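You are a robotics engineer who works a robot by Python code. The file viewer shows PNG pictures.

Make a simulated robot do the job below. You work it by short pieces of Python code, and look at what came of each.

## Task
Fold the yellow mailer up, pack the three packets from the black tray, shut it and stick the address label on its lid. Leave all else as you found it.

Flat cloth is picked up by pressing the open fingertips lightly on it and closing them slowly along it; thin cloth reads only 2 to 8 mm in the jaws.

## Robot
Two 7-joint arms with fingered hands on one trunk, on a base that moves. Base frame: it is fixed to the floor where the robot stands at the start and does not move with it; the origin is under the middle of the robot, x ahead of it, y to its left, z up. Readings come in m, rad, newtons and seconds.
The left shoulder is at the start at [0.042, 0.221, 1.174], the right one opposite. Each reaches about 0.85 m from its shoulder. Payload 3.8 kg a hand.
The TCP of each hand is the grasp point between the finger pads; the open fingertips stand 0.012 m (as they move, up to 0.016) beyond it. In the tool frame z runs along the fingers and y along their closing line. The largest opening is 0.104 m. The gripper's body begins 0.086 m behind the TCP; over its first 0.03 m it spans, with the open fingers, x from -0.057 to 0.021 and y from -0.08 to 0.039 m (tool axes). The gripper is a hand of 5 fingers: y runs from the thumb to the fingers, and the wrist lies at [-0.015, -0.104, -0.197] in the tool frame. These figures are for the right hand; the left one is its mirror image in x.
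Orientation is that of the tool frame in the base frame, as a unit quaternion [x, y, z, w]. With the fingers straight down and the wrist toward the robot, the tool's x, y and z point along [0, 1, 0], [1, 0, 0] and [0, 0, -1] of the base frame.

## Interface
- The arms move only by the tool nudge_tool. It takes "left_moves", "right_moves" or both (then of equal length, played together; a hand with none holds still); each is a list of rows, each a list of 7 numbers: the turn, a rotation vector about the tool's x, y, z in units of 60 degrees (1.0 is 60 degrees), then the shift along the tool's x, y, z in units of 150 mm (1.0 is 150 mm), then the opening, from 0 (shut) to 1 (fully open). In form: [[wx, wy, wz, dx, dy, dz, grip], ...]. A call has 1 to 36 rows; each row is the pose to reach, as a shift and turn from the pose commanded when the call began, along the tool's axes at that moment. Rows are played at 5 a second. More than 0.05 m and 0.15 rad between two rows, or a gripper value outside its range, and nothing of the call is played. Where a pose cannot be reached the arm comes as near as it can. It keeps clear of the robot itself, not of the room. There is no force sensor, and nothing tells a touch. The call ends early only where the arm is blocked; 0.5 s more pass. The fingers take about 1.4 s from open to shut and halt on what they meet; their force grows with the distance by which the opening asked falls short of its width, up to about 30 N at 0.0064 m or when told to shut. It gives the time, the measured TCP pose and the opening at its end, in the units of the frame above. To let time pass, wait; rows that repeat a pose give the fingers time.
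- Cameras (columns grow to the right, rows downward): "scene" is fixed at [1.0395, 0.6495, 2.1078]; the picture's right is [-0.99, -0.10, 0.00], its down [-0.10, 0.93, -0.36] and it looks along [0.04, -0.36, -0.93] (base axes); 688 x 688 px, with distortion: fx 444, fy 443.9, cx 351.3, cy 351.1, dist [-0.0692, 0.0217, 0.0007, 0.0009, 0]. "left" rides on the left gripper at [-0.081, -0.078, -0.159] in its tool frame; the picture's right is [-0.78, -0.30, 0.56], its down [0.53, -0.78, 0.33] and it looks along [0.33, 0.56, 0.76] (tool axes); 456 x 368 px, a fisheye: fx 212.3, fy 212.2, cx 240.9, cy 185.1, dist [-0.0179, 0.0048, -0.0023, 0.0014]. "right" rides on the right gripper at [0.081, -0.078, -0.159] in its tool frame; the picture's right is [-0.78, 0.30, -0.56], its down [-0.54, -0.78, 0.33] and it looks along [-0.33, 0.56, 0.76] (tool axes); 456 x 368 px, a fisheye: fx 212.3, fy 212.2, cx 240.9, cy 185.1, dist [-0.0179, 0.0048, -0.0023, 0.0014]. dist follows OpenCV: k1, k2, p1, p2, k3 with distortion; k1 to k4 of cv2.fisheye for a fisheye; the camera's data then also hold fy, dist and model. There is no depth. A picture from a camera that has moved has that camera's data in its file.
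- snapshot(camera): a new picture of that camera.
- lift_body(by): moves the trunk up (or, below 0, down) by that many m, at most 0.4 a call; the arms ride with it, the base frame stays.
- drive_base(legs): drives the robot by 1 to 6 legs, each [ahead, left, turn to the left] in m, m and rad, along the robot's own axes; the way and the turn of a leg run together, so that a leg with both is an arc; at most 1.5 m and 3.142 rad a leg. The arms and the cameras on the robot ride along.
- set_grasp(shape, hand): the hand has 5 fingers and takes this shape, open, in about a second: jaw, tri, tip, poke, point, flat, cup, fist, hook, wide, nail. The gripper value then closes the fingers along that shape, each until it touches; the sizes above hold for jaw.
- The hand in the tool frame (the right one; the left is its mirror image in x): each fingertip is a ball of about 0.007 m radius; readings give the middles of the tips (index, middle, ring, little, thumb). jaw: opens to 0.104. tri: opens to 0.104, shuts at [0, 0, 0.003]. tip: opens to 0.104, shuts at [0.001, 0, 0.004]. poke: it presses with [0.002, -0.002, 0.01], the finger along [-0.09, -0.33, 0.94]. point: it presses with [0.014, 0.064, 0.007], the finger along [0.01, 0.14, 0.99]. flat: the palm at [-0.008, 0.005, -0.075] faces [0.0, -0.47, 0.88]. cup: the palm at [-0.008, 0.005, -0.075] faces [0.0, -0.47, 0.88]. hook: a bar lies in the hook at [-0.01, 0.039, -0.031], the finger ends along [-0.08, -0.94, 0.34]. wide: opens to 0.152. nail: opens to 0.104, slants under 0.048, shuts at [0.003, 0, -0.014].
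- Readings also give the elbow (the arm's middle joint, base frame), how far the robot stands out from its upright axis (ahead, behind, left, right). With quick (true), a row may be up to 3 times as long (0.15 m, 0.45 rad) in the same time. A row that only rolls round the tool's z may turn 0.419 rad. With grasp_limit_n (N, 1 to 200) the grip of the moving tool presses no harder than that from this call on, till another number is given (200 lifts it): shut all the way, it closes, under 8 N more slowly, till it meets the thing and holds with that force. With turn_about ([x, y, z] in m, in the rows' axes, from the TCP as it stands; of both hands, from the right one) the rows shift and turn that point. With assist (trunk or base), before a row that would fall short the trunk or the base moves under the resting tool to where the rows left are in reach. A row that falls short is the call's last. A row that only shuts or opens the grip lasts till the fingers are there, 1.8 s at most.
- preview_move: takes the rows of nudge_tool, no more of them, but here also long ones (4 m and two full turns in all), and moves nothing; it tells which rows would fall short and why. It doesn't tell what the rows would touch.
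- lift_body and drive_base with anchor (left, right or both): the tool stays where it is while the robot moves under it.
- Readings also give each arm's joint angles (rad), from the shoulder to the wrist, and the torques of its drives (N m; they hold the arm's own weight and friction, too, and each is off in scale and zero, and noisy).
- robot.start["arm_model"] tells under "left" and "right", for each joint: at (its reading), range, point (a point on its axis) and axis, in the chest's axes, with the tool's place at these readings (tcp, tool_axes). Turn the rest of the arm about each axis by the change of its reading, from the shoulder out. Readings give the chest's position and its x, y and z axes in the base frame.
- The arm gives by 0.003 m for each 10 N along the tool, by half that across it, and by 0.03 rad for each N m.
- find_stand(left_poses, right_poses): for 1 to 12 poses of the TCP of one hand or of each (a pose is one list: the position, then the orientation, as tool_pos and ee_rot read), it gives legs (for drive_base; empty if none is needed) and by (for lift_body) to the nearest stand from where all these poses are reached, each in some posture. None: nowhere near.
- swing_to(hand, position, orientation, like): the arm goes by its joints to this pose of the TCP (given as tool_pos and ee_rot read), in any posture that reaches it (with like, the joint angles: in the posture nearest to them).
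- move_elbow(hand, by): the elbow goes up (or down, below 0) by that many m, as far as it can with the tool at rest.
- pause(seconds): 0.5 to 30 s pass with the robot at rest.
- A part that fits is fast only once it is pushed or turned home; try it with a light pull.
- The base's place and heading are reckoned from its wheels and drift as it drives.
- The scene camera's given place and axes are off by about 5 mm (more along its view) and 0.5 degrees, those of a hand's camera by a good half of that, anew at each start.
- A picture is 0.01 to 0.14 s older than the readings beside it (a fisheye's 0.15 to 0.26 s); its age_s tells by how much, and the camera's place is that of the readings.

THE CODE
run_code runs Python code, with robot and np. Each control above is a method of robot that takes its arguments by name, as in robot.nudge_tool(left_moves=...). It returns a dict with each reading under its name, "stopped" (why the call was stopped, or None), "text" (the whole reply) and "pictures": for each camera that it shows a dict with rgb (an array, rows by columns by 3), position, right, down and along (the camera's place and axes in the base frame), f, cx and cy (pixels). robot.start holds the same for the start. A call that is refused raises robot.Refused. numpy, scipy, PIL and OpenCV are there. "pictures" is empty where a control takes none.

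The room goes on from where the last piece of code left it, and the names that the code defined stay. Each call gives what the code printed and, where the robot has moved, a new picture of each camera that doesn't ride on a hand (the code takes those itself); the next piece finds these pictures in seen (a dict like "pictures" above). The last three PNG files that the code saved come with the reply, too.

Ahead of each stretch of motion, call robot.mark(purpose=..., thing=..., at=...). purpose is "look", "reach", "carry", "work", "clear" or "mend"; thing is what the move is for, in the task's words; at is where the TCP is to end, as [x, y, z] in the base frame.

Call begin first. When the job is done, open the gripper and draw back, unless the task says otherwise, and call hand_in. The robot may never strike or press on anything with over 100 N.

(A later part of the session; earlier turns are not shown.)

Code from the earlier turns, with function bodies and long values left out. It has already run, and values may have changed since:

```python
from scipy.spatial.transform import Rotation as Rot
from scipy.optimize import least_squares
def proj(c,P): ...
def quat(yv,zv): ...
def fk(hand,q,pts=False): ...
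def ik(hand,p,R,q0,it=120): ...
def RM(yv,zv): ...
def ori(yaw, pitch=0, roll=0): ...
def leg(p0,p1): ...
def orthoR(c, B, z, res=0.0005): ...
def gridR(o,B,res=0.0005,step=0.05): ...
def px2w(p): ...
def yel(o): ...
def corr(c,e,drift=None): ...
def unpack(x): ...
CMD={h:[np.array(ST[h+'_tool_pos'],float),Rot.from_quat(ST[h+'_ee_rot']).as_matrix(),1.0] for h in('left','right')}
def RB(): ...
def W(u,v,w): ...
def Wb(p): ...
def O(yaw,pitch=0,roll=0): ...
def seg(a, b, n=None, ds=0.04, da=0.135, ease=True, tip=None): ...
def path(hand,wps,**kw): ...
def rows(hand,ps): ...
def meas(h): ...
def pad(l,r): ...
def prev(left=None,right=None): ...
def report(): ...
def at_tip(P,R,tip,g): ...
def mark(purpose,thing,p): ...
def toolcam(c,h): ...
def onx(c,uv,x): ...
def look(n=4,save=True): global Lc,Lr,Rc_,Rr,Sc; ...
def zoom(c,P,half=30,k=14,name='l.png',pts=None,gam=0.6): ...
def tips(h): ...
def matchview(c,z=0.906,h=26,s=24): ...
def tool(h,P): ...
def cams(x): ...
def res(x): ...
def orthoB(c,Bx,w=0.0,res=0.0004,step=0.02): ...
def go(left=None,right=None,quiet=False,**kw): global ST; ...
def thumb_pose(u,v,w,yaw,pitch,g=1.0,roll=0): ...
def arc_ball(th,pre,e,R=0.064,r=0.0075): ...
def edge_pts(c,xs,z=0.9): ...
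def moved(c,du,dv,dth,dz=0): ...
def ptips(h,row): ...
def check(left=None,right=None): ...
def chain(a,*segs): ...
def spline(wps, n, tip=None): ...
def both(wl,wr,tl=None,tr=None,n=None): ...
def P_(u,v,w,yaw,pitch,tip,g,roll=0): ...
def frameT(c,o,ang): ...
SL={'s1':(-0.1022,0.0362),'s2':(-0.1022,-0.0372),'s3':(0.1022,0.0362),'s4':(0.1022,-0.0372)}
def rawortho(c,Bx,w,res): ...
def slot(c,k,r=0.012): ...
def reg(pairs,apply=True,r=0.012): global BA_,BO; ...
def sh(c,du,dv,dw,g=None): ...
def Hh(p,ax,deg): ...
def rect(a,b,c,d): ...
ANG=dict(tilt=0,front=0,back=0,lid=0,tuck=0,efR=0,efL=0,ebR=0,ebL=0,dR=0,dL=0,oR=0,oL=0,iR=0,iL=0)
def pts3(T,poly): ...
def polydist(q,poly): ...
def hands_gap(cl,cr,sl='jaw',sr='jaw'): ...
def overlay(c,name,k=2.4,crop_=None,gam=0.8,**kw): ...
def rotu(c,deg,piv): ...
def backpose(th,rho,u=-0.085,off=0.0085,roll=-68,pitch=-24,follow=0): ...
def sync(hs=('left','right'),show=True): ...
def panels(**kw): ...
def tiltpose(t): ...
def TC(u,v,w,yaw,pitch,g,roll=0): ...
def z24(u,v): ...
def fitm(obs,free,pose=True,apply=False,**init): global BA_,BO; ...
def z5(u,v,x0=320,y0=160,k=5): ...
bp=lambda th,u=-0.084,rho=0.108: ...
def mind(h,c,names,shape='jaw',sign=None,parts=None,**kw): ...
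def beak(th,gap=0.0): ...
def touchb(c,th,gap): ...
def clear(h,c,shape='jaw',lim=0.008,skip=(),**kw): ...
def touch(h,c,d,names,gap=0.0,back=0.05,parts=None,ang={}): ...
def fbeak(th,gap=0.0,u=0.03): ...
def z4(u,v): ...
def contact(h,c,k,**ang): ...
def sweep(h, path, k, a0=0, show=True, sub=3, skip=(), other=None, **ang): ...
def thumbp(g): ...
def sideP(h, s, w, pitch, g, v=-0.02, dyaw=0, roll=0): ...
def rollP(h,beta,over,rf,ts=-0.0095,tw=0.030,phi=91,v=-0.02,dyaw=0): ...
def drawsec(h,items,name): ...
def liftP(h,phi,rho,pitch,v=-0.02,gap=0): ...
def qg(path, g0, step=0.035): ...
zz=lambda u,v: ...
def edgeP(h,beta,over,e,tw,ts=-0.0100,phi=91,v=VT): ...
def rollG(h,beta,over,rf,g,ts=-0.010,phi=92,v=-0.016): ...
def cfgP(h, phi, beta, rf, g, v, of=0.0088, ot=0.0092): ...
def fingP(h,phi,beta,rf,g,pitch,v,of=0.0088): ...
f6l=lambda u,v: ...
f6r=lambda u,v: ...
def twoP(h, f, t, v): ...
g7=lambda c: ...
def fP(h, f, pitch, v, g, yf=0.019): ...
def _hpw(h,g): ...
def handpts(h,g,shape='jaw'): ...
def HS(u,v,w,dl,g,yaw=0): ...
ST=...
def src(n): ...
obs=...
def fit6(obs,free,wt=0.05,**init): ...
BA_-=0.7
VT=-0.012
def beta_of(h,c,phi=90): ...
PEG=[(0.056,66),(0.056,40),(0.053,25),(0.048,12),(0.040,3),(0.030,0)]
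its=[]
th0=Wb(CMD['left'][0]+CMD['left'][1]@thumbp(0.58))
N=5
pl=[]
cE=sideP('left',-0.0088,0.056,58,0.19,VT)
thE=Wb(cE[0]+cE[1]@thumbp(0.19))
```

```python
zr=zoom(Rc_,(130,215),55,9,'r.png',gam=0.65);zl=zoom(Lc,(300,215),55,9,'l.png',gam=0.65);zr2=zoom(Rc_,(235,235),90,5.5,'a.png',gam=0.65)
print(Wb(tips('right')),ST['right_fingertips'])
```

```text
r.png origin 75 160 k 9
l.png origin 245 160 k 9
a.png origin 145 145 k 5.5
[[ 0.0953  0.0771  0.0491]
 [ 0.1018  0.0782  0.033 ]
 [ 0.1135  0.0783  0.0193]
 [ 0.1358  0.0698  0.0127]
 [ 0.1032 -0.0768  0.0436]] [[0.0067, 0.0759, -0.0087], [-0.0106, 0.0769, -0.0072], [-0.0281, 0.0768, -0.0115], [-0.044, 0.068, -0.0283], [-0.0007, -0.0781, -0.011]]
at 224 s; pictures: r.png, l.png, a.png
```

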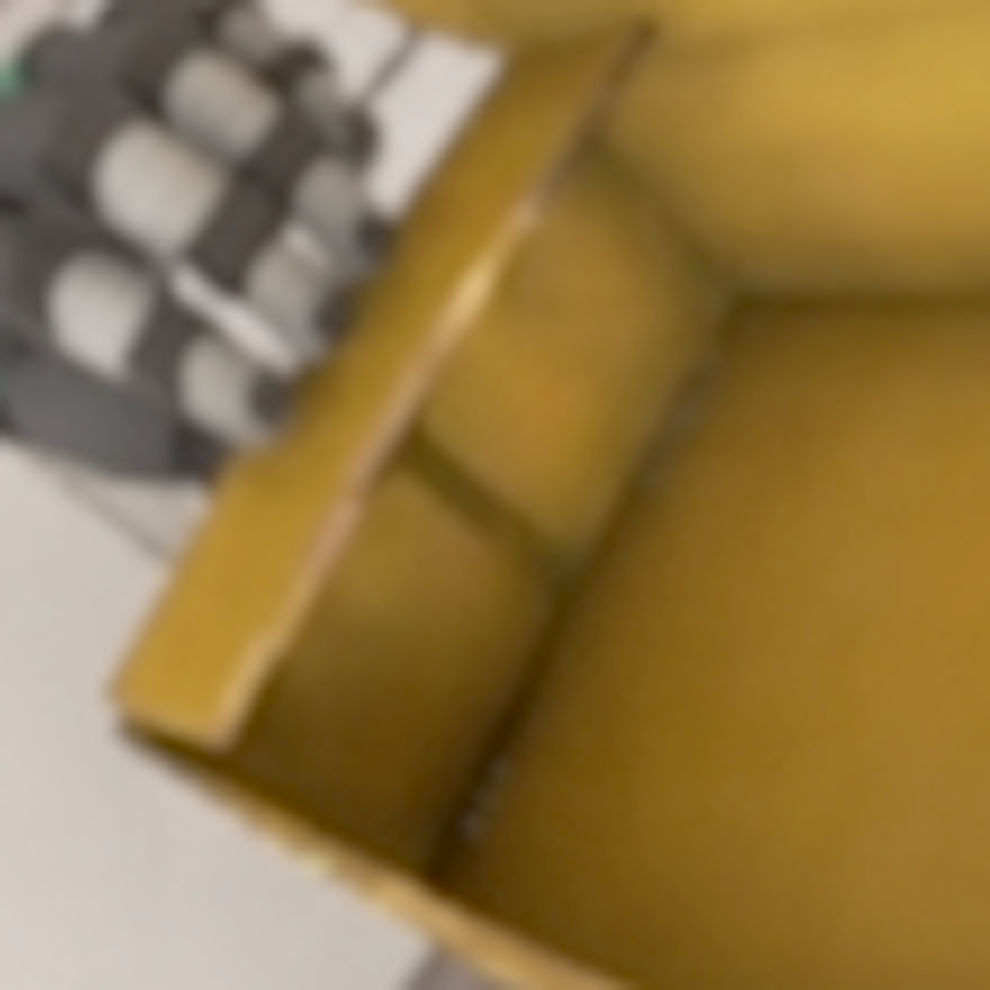

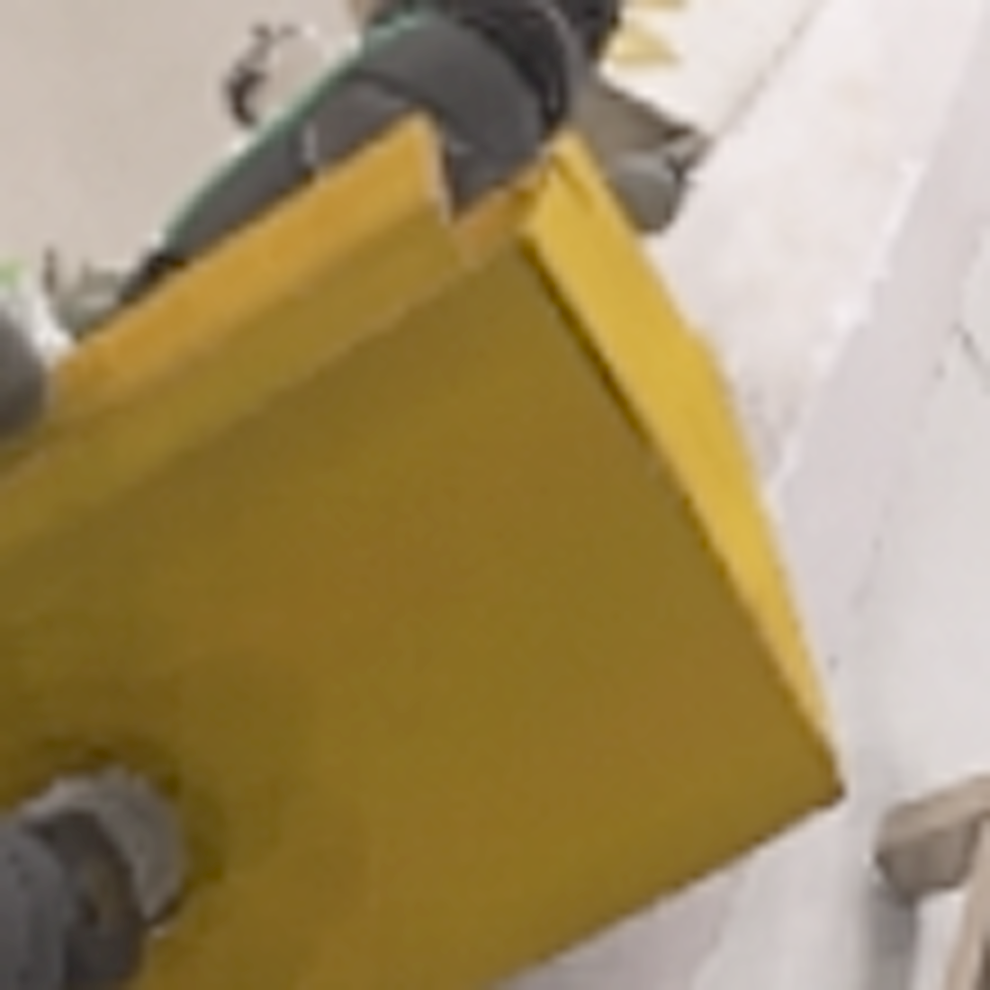

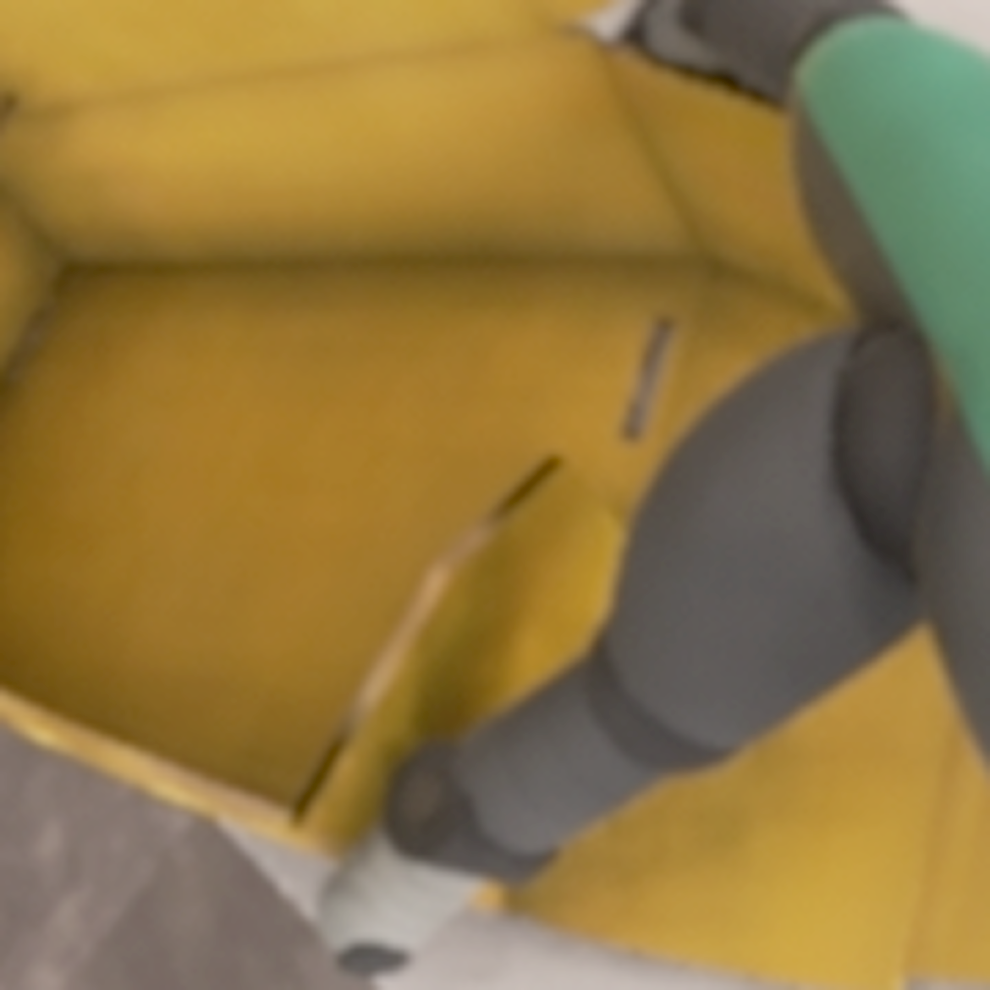

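```python
obs=[(Rc_,'base',SL['s3'],zr2(648,378)),(Rc_,'front',(-.1055,-.133),zr(115,735)),(Rc_,'front',(.1055,-.133),zr2(305,835)),
(Lc,'base',(-.109,-.0695),zl(846,795)),(Lc,'base',(-.109,.0685),z24(527,725)),(Rc_,'oR',(.171,-.0695),z24(739,783)),
(Rc_,'lid',(.098,.265),z24(385,85)),(Rc_,'dR',(.151,.24),z24(587,75)),(Lc,'oL',(-.171,-.0695),zl(503,250)),(Lc,'front',(-.1055,-.133),zl(528,232)),
(Rc_,'back',(.1055,.131),zr2(600,42)),(Rc_,'back',(.098,.131),zr2(565,28)),(Rc_,'base',(.1055,.068),zr2(712,262)),(Rc_,'iL',(-.241,-.064),zr(220,748)),(Lc,'iL',(-.241,-.064),zl(422,112)),(Lc,'iL',(-.178,-.067),zl(447,218)),(Rc_,'iL',(-.241,.063),zr(648,25)),(Lc,'front',(.1055,-.133),zl(568,135)),(Rc_,'base',SL['s2'],zr(483,805))]
x=fit6(obs,['front','back','oL','lid','iL'],iL=85)
```

```text
du,dv,dw mm [-3.8 -2.5  3.7] rot u,v,w [0.2 2.1 0.5] {'front': 88.7, 'back': 89.1, 'oL': 82.7, 'lid': 9.4, 'iL': 89.3} res [2.  2.4 3.8 0.2 0.4 0.2 0.  1.  1.2 1.5 1.5 1.9 1.3 1.7 2.1 1.5 1.4 1.2 4.7]
at 224 s; pictures: none, as the robot has not moved
```

```python
BO=W(-0.0025,-0.0025,0);BA_+=0.5
ANG.update(front=88.7,back=89.1,lid=9.4,oL=90,iL=95)
print(Wb(tips('left')))
c=fP('left',(0.0195,0.071),44,VT,0.19,0.021)
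pl=spline([CMD['left'],c],4,tip=(0,0.021,0.003))
print(Wb(c[0]),Wb(c[0]+c[1]@np.array([0,-0.0304,0.003])))
if check(pl):
    mark('work','yellow mailer: left inner wall',pl[-1][0]);go(pl)
    look(2,True);print(Wb(tips('left')));print(ST['left_fingertips'])
```

```text
[[-0.093  -0.0115  0.0874]
 [-0.0919  0.0049  0.0877]
 [-0.0966  0.0212  0.0864]
 [-0.1066  0.0353  0.0932]
 [-0.1201 -0.0056  0.044 ]]
[-0.1057 -0.012   0.0586] [-0.1255 -0.012   0.0353]
t 225.4
left box [-0.1056 -0.0112  0.0602] err [0.0001 0.0008 0.0016] rot [ 0.0002 -0.002  -0.0006] w 0.0219 q [0.176, 0.632, -0.244, 1.74, 1.946, -0.976, -1.318] tq [7.38, 4.8, 2.99, 5.47, 0.5, -0.24, 0.01]
right box [0.094  0.0026 0.0393] err [-0.0005  0.0002  0.0003] rot [0.0005 0.0024 0.0009] w 0.1414 q [0.744, 0.696, -0.874, 1.281, -0.995, 0.815, 3.004] tq [14.23, 2.81, 6.03, 4.5, 0.69, -0.4, -0.07]
[[-0.0922 -0.0168  0.0659]
 [-0.0933 -0.0007  0.0672]
 [-0.0954  0.0174  0.0709]
 [-0.106   0.0318  0.0771]
 [-0.1198 -0.0101  0.0421]]
[[-0.0056, 0.0136, 0.0052], [0.0105, 0.0137, 0.0036], [0.0286, 0.0148, -0.0006], [0.043, 0.0115, -0.0124], [0.0011, -0.0228, 0.0031]]
at 225 s; pictures: scene, l.png, r.png, a.png
```

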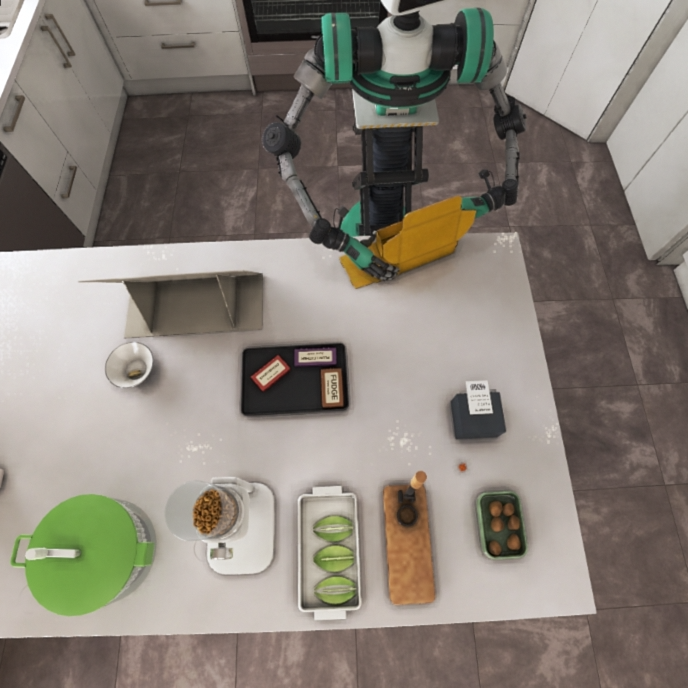

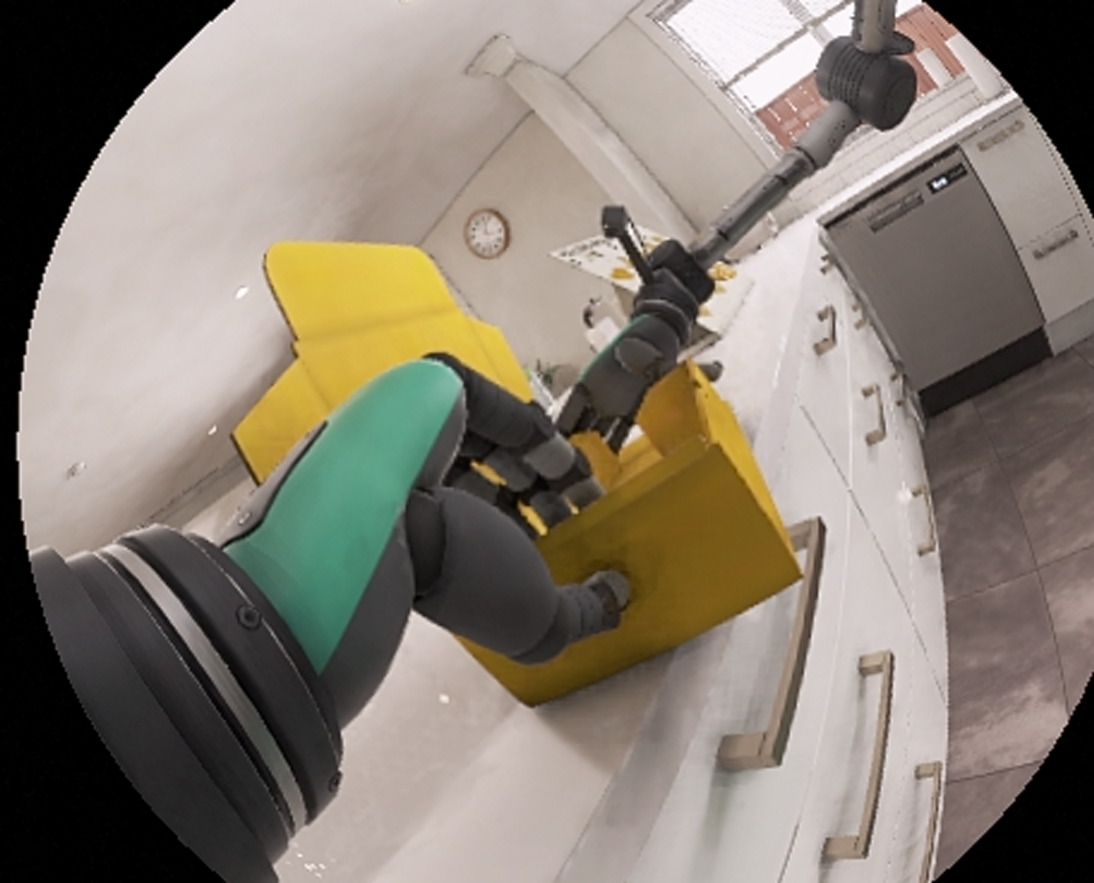

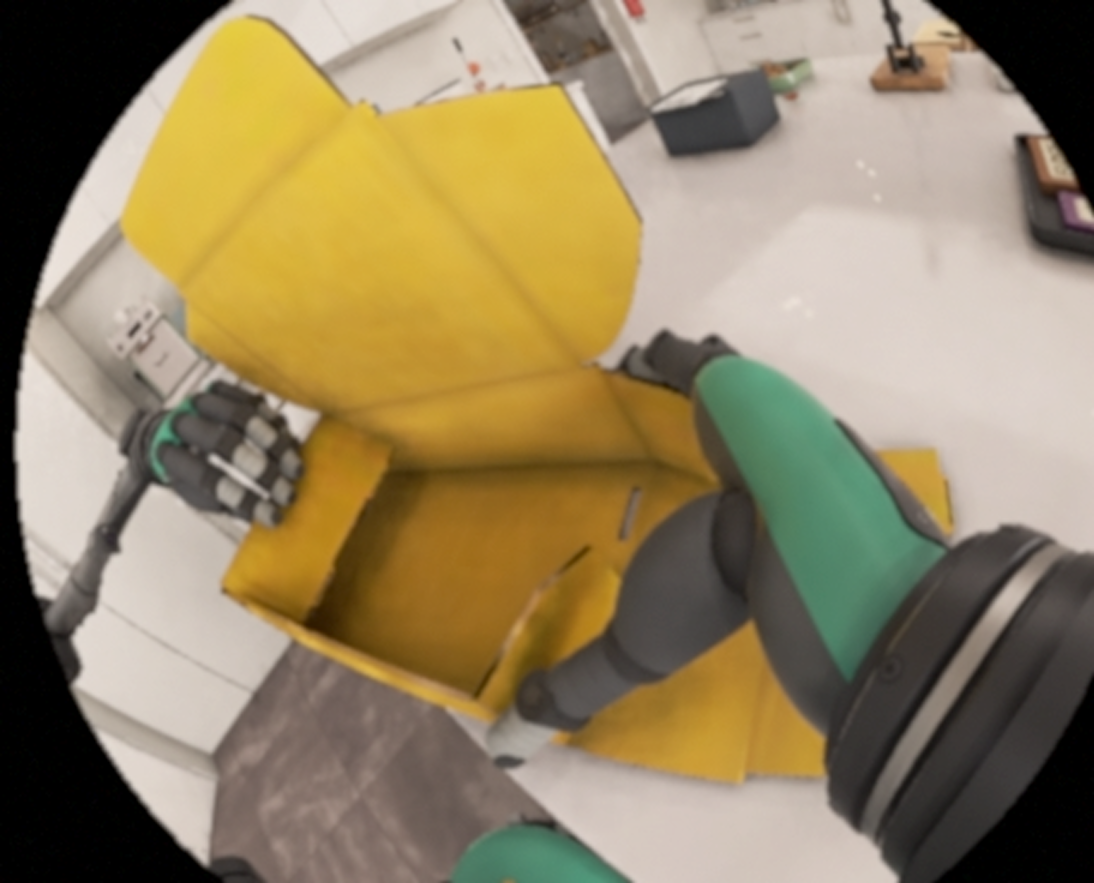

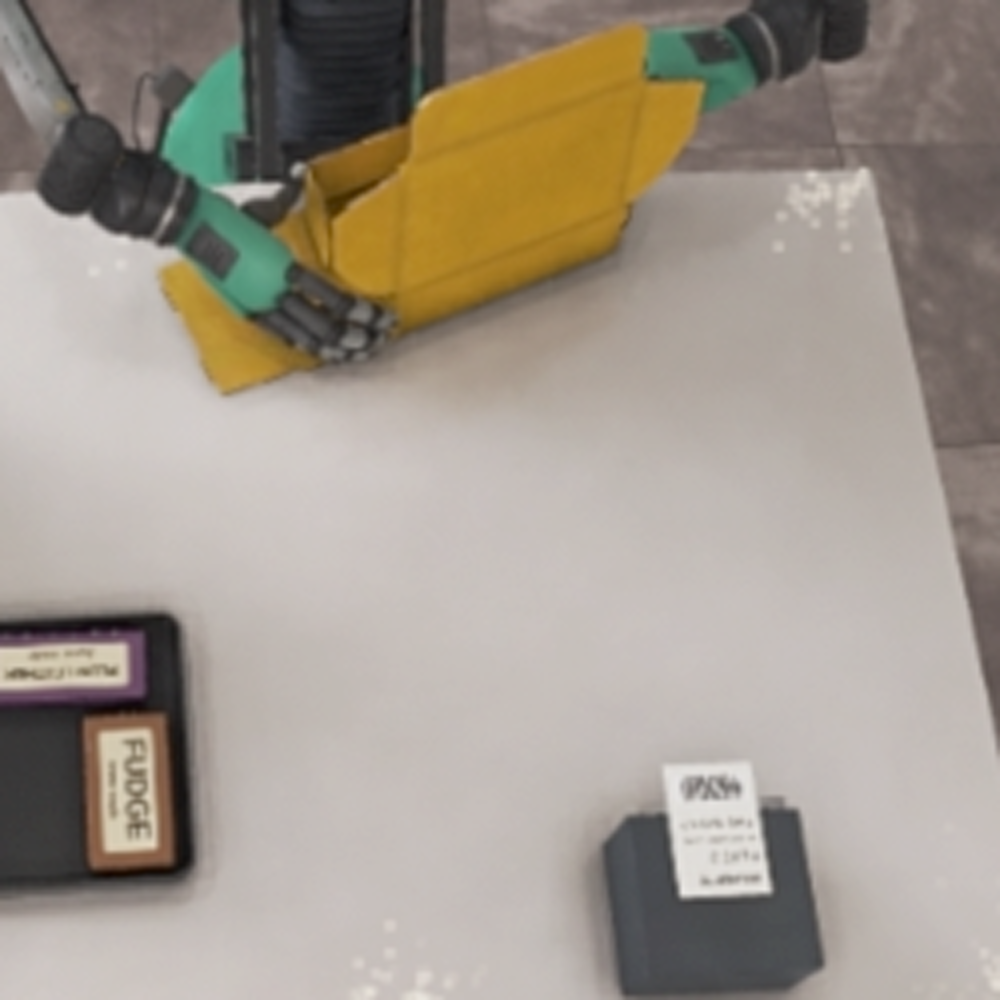

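```python
TP=np.array([0,-0.0220,0.003])
def pegP(h,s,w,pitch,g,v=None,tp=TP):
    sg=-1 if h=='left' else 1
    return at_tip(W(sg*(0.108-s),VT if v is None else v,w),O(0 if h=='left' else 180,pitch),tp,g)
wp=[pegP('left',-0.0095,0.044,25,0.19),pegP('left',-0.009,0.040,10,0.19),pegP('left',-0.0088,0.031,0,0.19)]
pl=spline([CMD['left']]+wp,9,tip=TP)
for c in pl: print(Wb(c[0]),clear('left',c,skip=('iL','oL','sL','efL','ebL'),back=91,lid=10,lim=0.01))
cr=list(CMD['right']);cr[2]=0.925
if check(pl,[cr]*len(pl)):
    mark('work','yellow mailer: left inner wall',pl[-1][0]);go(pl,[cr]*len(pl))
    look(2,True);print(Wb(tips('left')));print(ST['left_fingertips']);print(Wb(tips('right')))
```

```text
[-0.1044 -0.012   0.0588] ['little-dL(in) 6', 'palm-dL(in) 6']
[-0.1022 -0.012   0.0585] ['little-dL(in) 5', 'palm-dL(in) 5']
[-0.1002 -0.012   0.0575] ['little-dL(in) 5', 'palm-dL(in) 5']
[-0.0987 -0.012   0.0558] ['little-dL(in) 5', 'palm-dL(in) 4']
[-0.0974 -0.012   0.0531] ['little-lid(in) 6', 'palm-lid(in) 7', 'little-dL(in) 5', 'palm-dL(in) 3']
[-0.0964 -0.012   0.0493] ['little-lid(in) 6', 'palm-lid(in) 6', 'little-dL(in) 6', 'palm-dL(in) 2']
[-0.0956 -0.012   0.0447] ['little-lid(in) 7', 'palm-lid(in) 6', 'palm-dL(in) 1']
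[-0.095  -0.012   0.0374] ['little-lid(in) 8', 'palm-lid(in) 6', 'cuff-dL(in) 7', 'palm-dL(in) 2']
[-0.0948 -0.012   0.034 ] ['little-lid(in) 9', 'palm-lid(in) 6', 'cuff-dL(in) 6', 'palm-dL(in) 2']
t 227.7
left box [-0.0939 -0.0093  0.0338] err [ 0.0009  0.0027 -0.0002] rot [0.0045 0.0003 0.0064] w 0.0207 q [0.693, 0.696, -0.737, 1.799, 1.246, -1.239, -0.518] tq [10.16, 2.32, 5.43, 4.16, 0.25, 0.62, 0.06]
right box [0.0943 0.0026 0.0392] err [-0.0002  0.0002  0.0002] rot [0.0031 0.0017 0.0016] w 0.142 q [0.744, 0.696, -0.874, 1.281, -0.995, 0.815, 3.004] tq [15.16, 1.46, 5.77, 4.41, 0.82, -0.08, -0.06]
[[-0.0819 -0.0149  0.0307]
 [-0.0819  0.0022  0.03  ]
 [-0.0762  0.0188  0.0338]
 [-0.0852  0.0337  0.046 ]
 [-0.1198 -0.0092  0.0309]]
[[-0.0057, 0.012, 0.0031], [0.0114, 0.0121, 0.0038], [0.028, 0.0179, 0.0001], [0.043, 0.009, -0.012], [0.0002, -0.0259, 0.0029]]
[[ 0.0981  0.0769  0.0486]
 [ 0.1053  0.0776  0.0323]
 [ 0.1169  0.0796  0.0196]
 [ 0.1383  0.07    0.0124]
 [ 0.1033 -0.074   0.0437]]
at 228 s; pictures: scene, l.png, r.png, a.png
```

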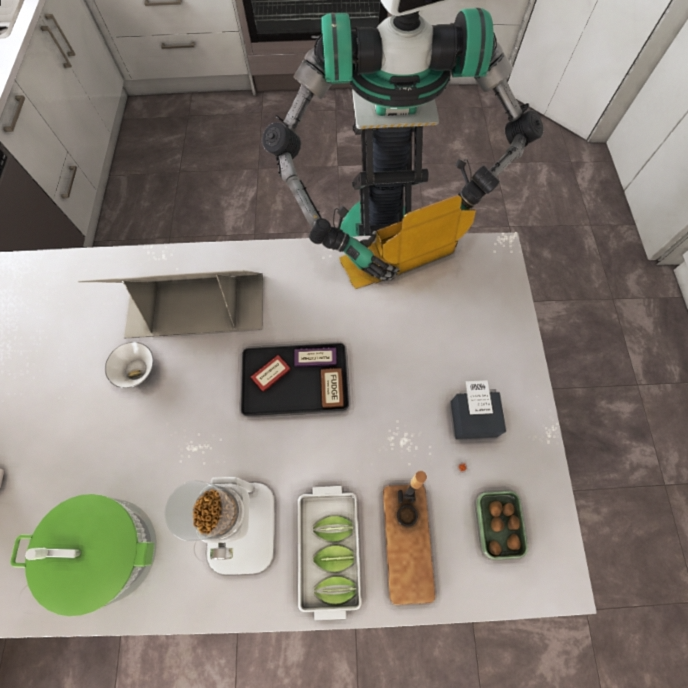

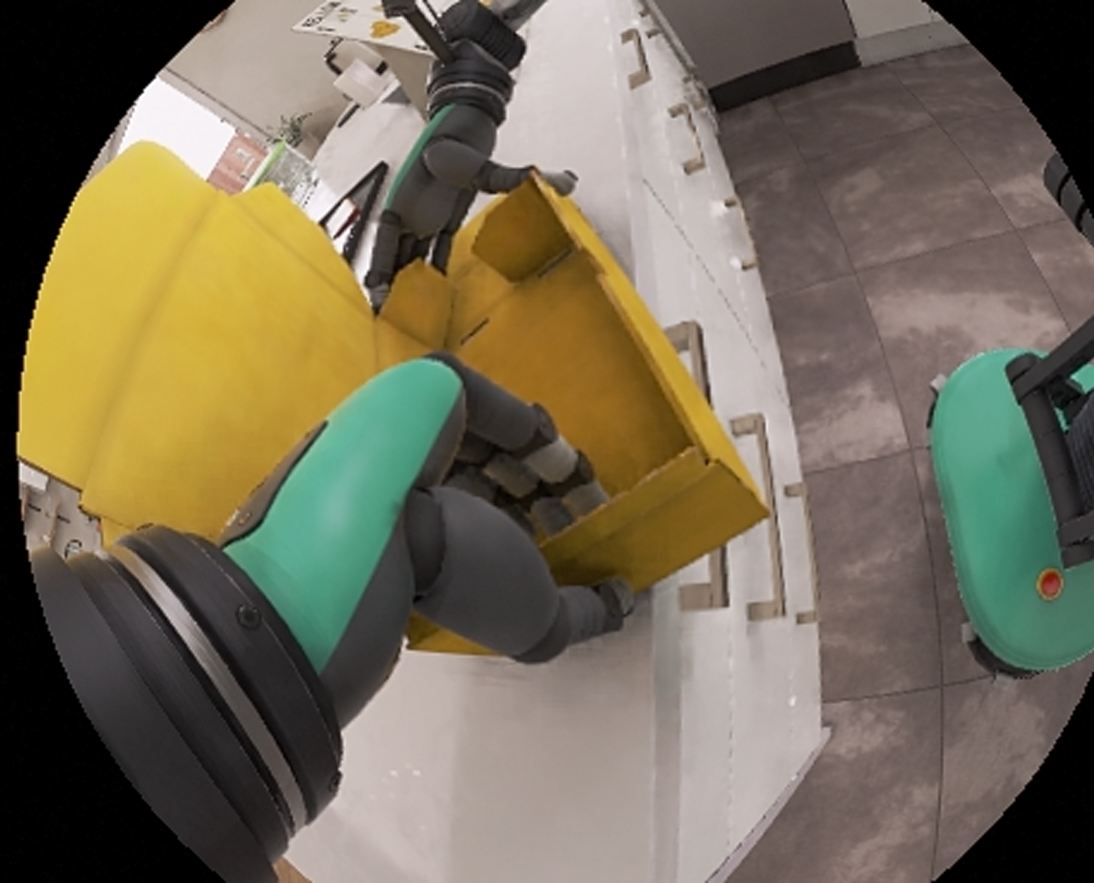

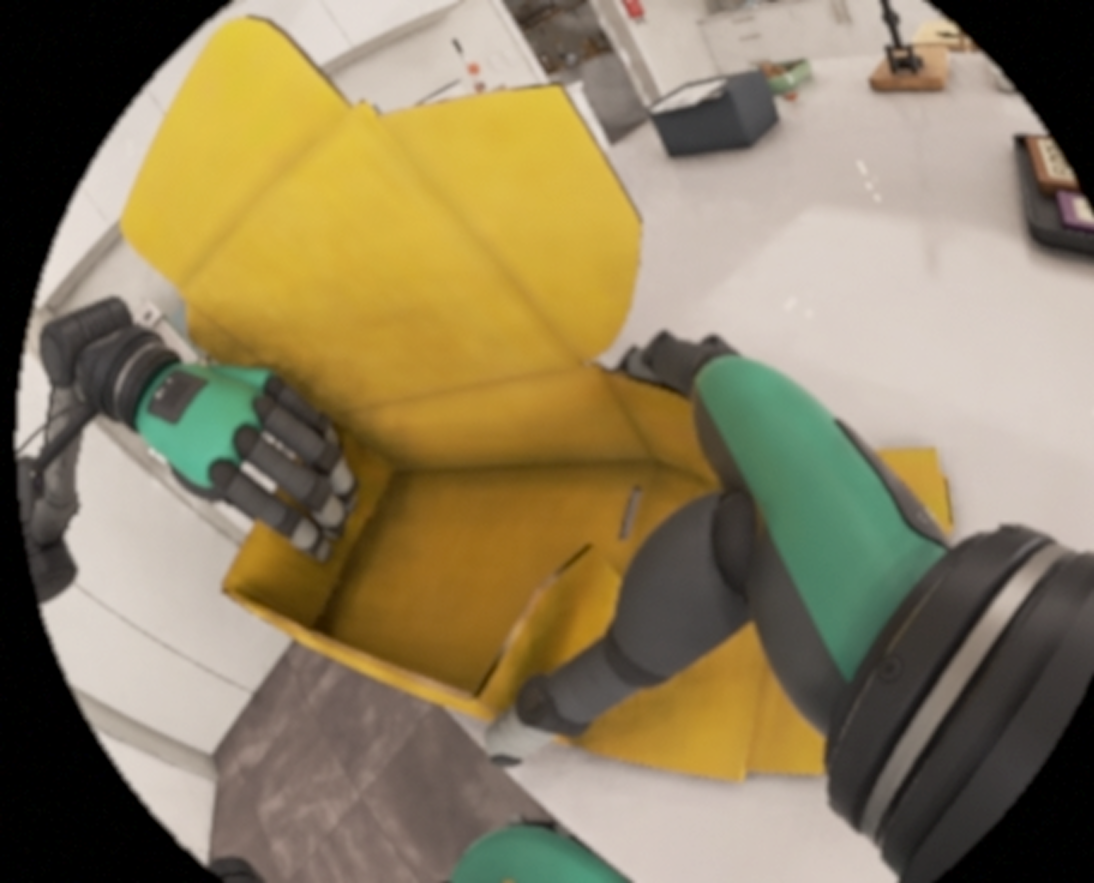

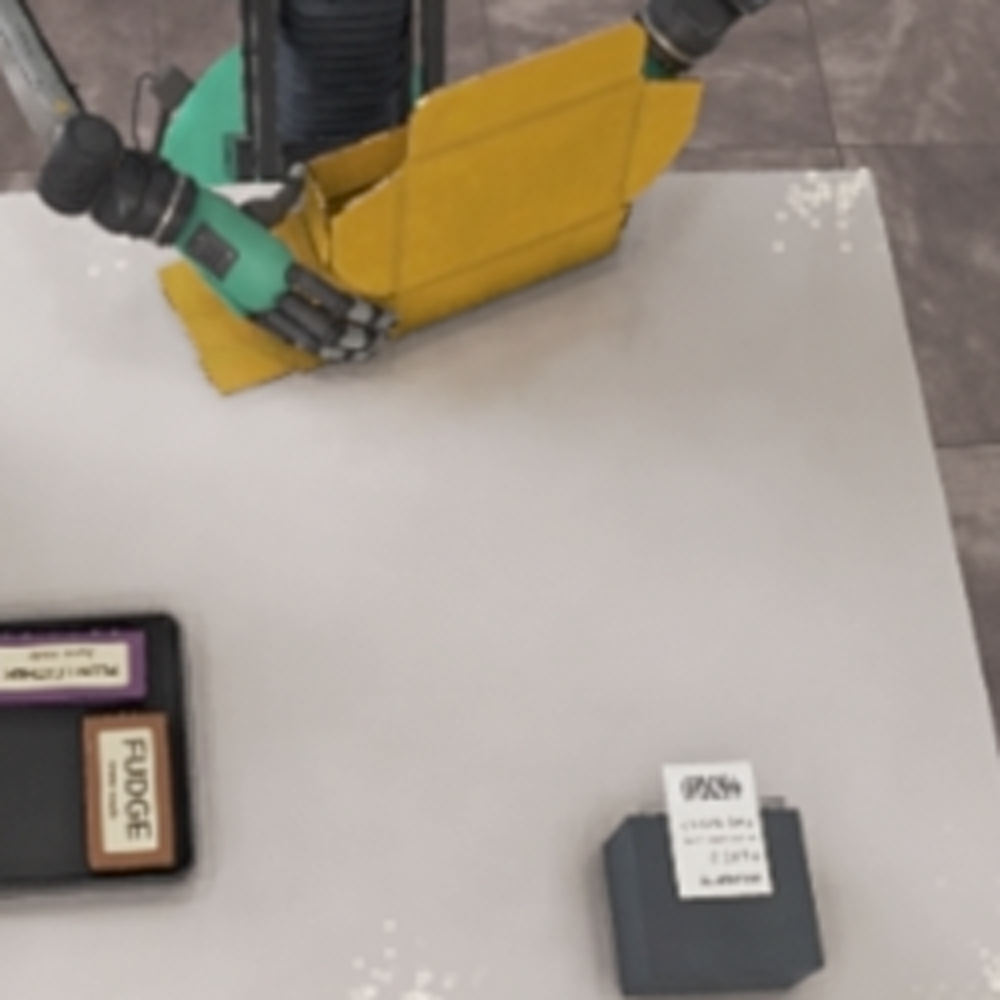

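```python
c0=CMD['left'];pl=[sh(c0,-0.008*min(1,(i+1)/8),0,0.002*min(1,(i+1)/8),0.0) for i in range(10)]
mark('work','yellow mailer: left inner wall',pl[-1][0]);go(pl,grasp_limit_n=25)
look(2,True);print(Wb(tips('left')));print(ST['left_fingertips']);print(Wb(tips('right')));print(ST['text'][:300])
```

```text
t 230.4
left box [-0.1028 -0.0091  0.0334] err [ 0.      0.0029 -0.0026] rot [0.0007 0.0027 0.0002] w 0.0044 q [0.681, 0.717, -0.724, 1.806, 1.265, -1.241, -0.538] tq [11.78, 1.18, 5.87, 5.56, 1.01, 1.01, 0.08]
right box [0.0959 0.0032 0.0387] err [ 0.0014  0.0008 -0.0003] rot [-0.0009  0.001   0.0108] w 0.1335 q [0.749, 0.695, -0.876, 1.272, -0.993, 0.831, 3.0] tq [15.5, 1.13, 5.74, 4.7, 1.06, -0.38, 0.01]
[[-0.0987 -0.0153  0.0306]
 [-0.0983  0.003   0.0303]
 [-0.0957  0.0175  0.0352]
 [-0.1     0.0337  0.0455]
 [-0.1167 -0.0084  0.0312]]
[[-0.0062, 0.0041, 0.0028], [0.0121, 0.0045, 0.0031], [0.0266, 0.0071, -0.0018], [0.0429, 0.0027, -0.0121], [0.0007, -0.0139, 0.0022]]
[[ 0.0999  0.0808  0.0487]
 [ 0.106   0.0789  0.0325]
 [ 0.1178  0.0803  0.0188]
 [ 0.1395  0.0718  0.0109]
 [ 0.1016 -0.0674  0.0439]]
t: 230.4
left_tool_pos: [0.8399, -0.2603, 0.9334]
left_ee_rot: [0.511, 0.86, -0.001, -0.001]
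left_gripper_width: 0.0044
left_shape: jaw
left_fingertips: [[-0.0062, 0.0041, 0.0028], [0.0121, 0.0045, 0.0031], [0.0266, 0.0071, -0.0018], [0.0429, 0.0027, -0.0121], [0.0007, -0.0139, 0.0022]]
left_joint a
at 231 s; pictures: scene, l.png, r.png, a.png
```

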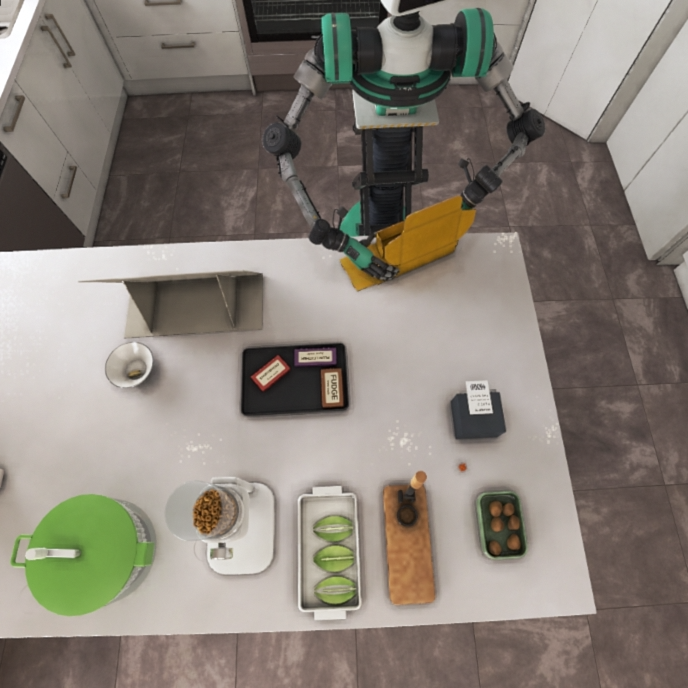

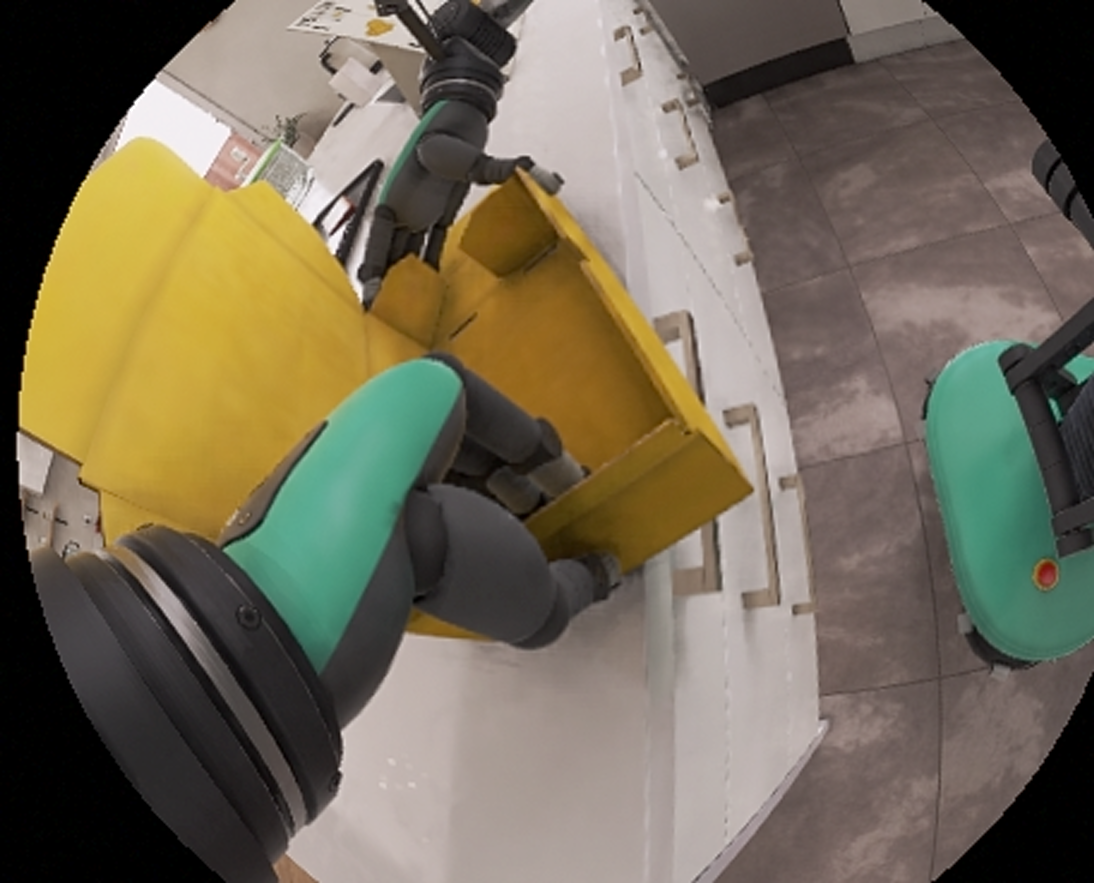

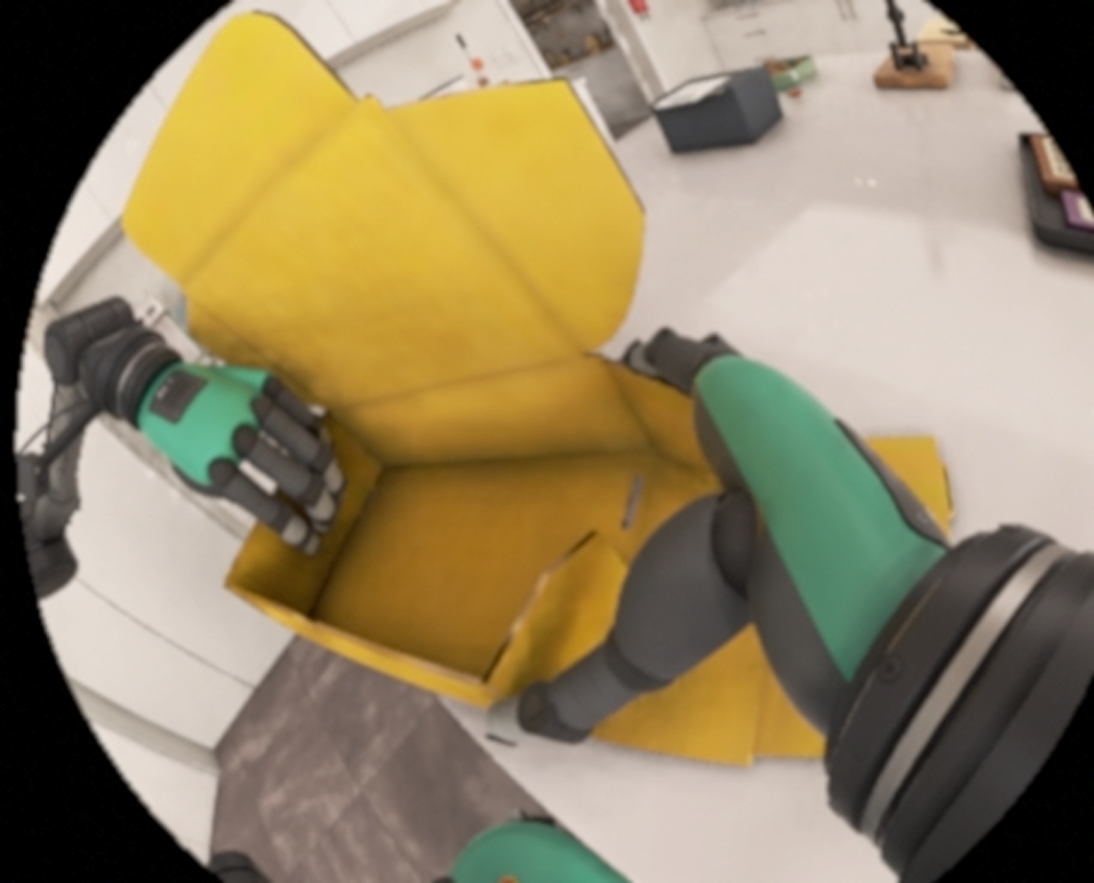

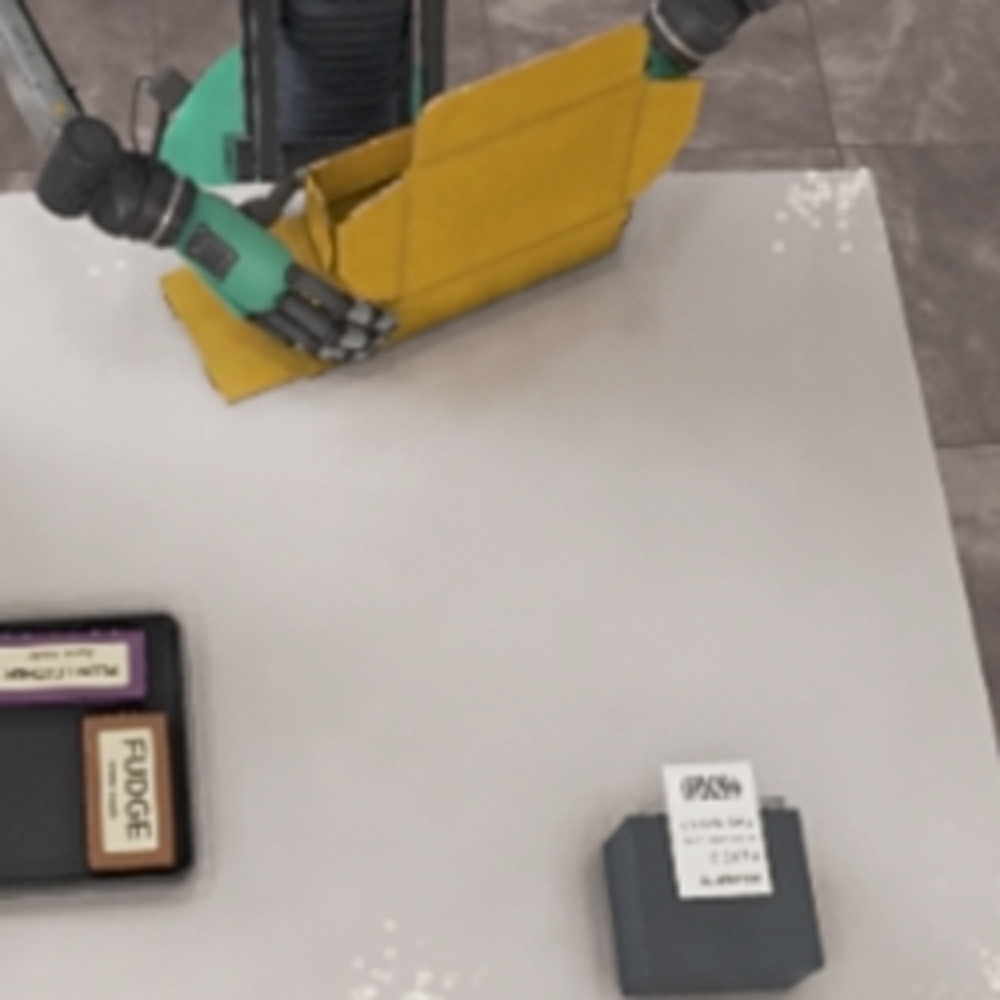

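```python
print(ST['text']);print(ST.keys())
zr=zoom(Rc_,(135,220),55,9,'r.png',gam=0.6);zl=zoom(Lc,(270,205),55,9,'l.png',gam=0.65)
```

```text
t: 230.4
left_tool_pos: [0.8399, -0.2603, 0.9334]
left_ee_rot: [0.511, 0.86, -0.001, -0.001]
left_gripper_width: 0.0044
left_shape: jaw
left_fingertips: [[-0.0062, 0.0041, 0.0028], [0.0121, 0.0045, 0.0031], [0.0266, 0.0071, -0.0018], [0.0429, 0.0027, -0.0121], [0.0007, -0.0139, 0.0022]]
left_joint angles: [0.681, 0.717, -0.724, 1.806, 1.265, -1.241, -0.538]
left_joint torques: [11.78, 1.18, 5.87, 5.56, 1.01, 1.01, 0.08]
left_elbow: [0.5916, -0.581, 1.072]
right_tool_pos: [1.0085, -0.1545, 0.9387]
right_ee_rot: [-0.216, 0.825, -0.133, -0.506]
right_gripper_width: 0.1335
right_shape: wide
right_fingertips: [[0.0067, 0.0775, -0.0091], [-0.0105, 0.0756, -0.0072], [-0.0281, 0.0768, -0.0115], [-0.0449, 0.068, -0.0272], [0.0025, -0.0707, -0.0065]]
right_joint angles: [0.749, 0.695, -0.876, 1.272, -0.993, 0.831, 3.0]
right_joint torques: [15.5, 1.13, 5.74, 4.7, 1.06, -0.38, 0.01]
right_elbow: [1.3686, -0.4432, 1.075]
left joints allow a turn about the tool's z of: [2.618, -1.92]
trunk travel left (down, up): [-0.321, 0.135]
robot x, y, heading: [1.0136, -0.6956, 1.738]
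stands out: [0.636, 0.37, 0.478, 0.467]
chest position: [1.0158, -0.7115, 1.2491]
chest axes: [[-0.1642, 0.9851, -0.0505], [-0.9864, -0.1645, 0.0], [-0.0083, 0.0498, 0.9987]]
dict_keys(['stopped', 'text', 't', 'left_tool_pos', 'left_ee_rot', 'left_gripper_width', 'left_shape', 'left_fingertips', 'left_joint angles', 'left_joint torques', 'left_elbow', 'right_tool_pos', 'right_ee_rot', 'right_gripper_width', 'right_shape', 'right_fingertips', 'right_joint angles', 'right_joint torques', 'right_elbow', "left joints allow a turn about the tool's z of", 'trunk travel left (down, up)', 'robot x, y, heading', 'stands out', 'chest position', 'chest axes', 'pictures'])
r.png origin 80 165 k 9
l.png origin 215 150 k 9
at 231 s; pictures: r.png, l.png
```

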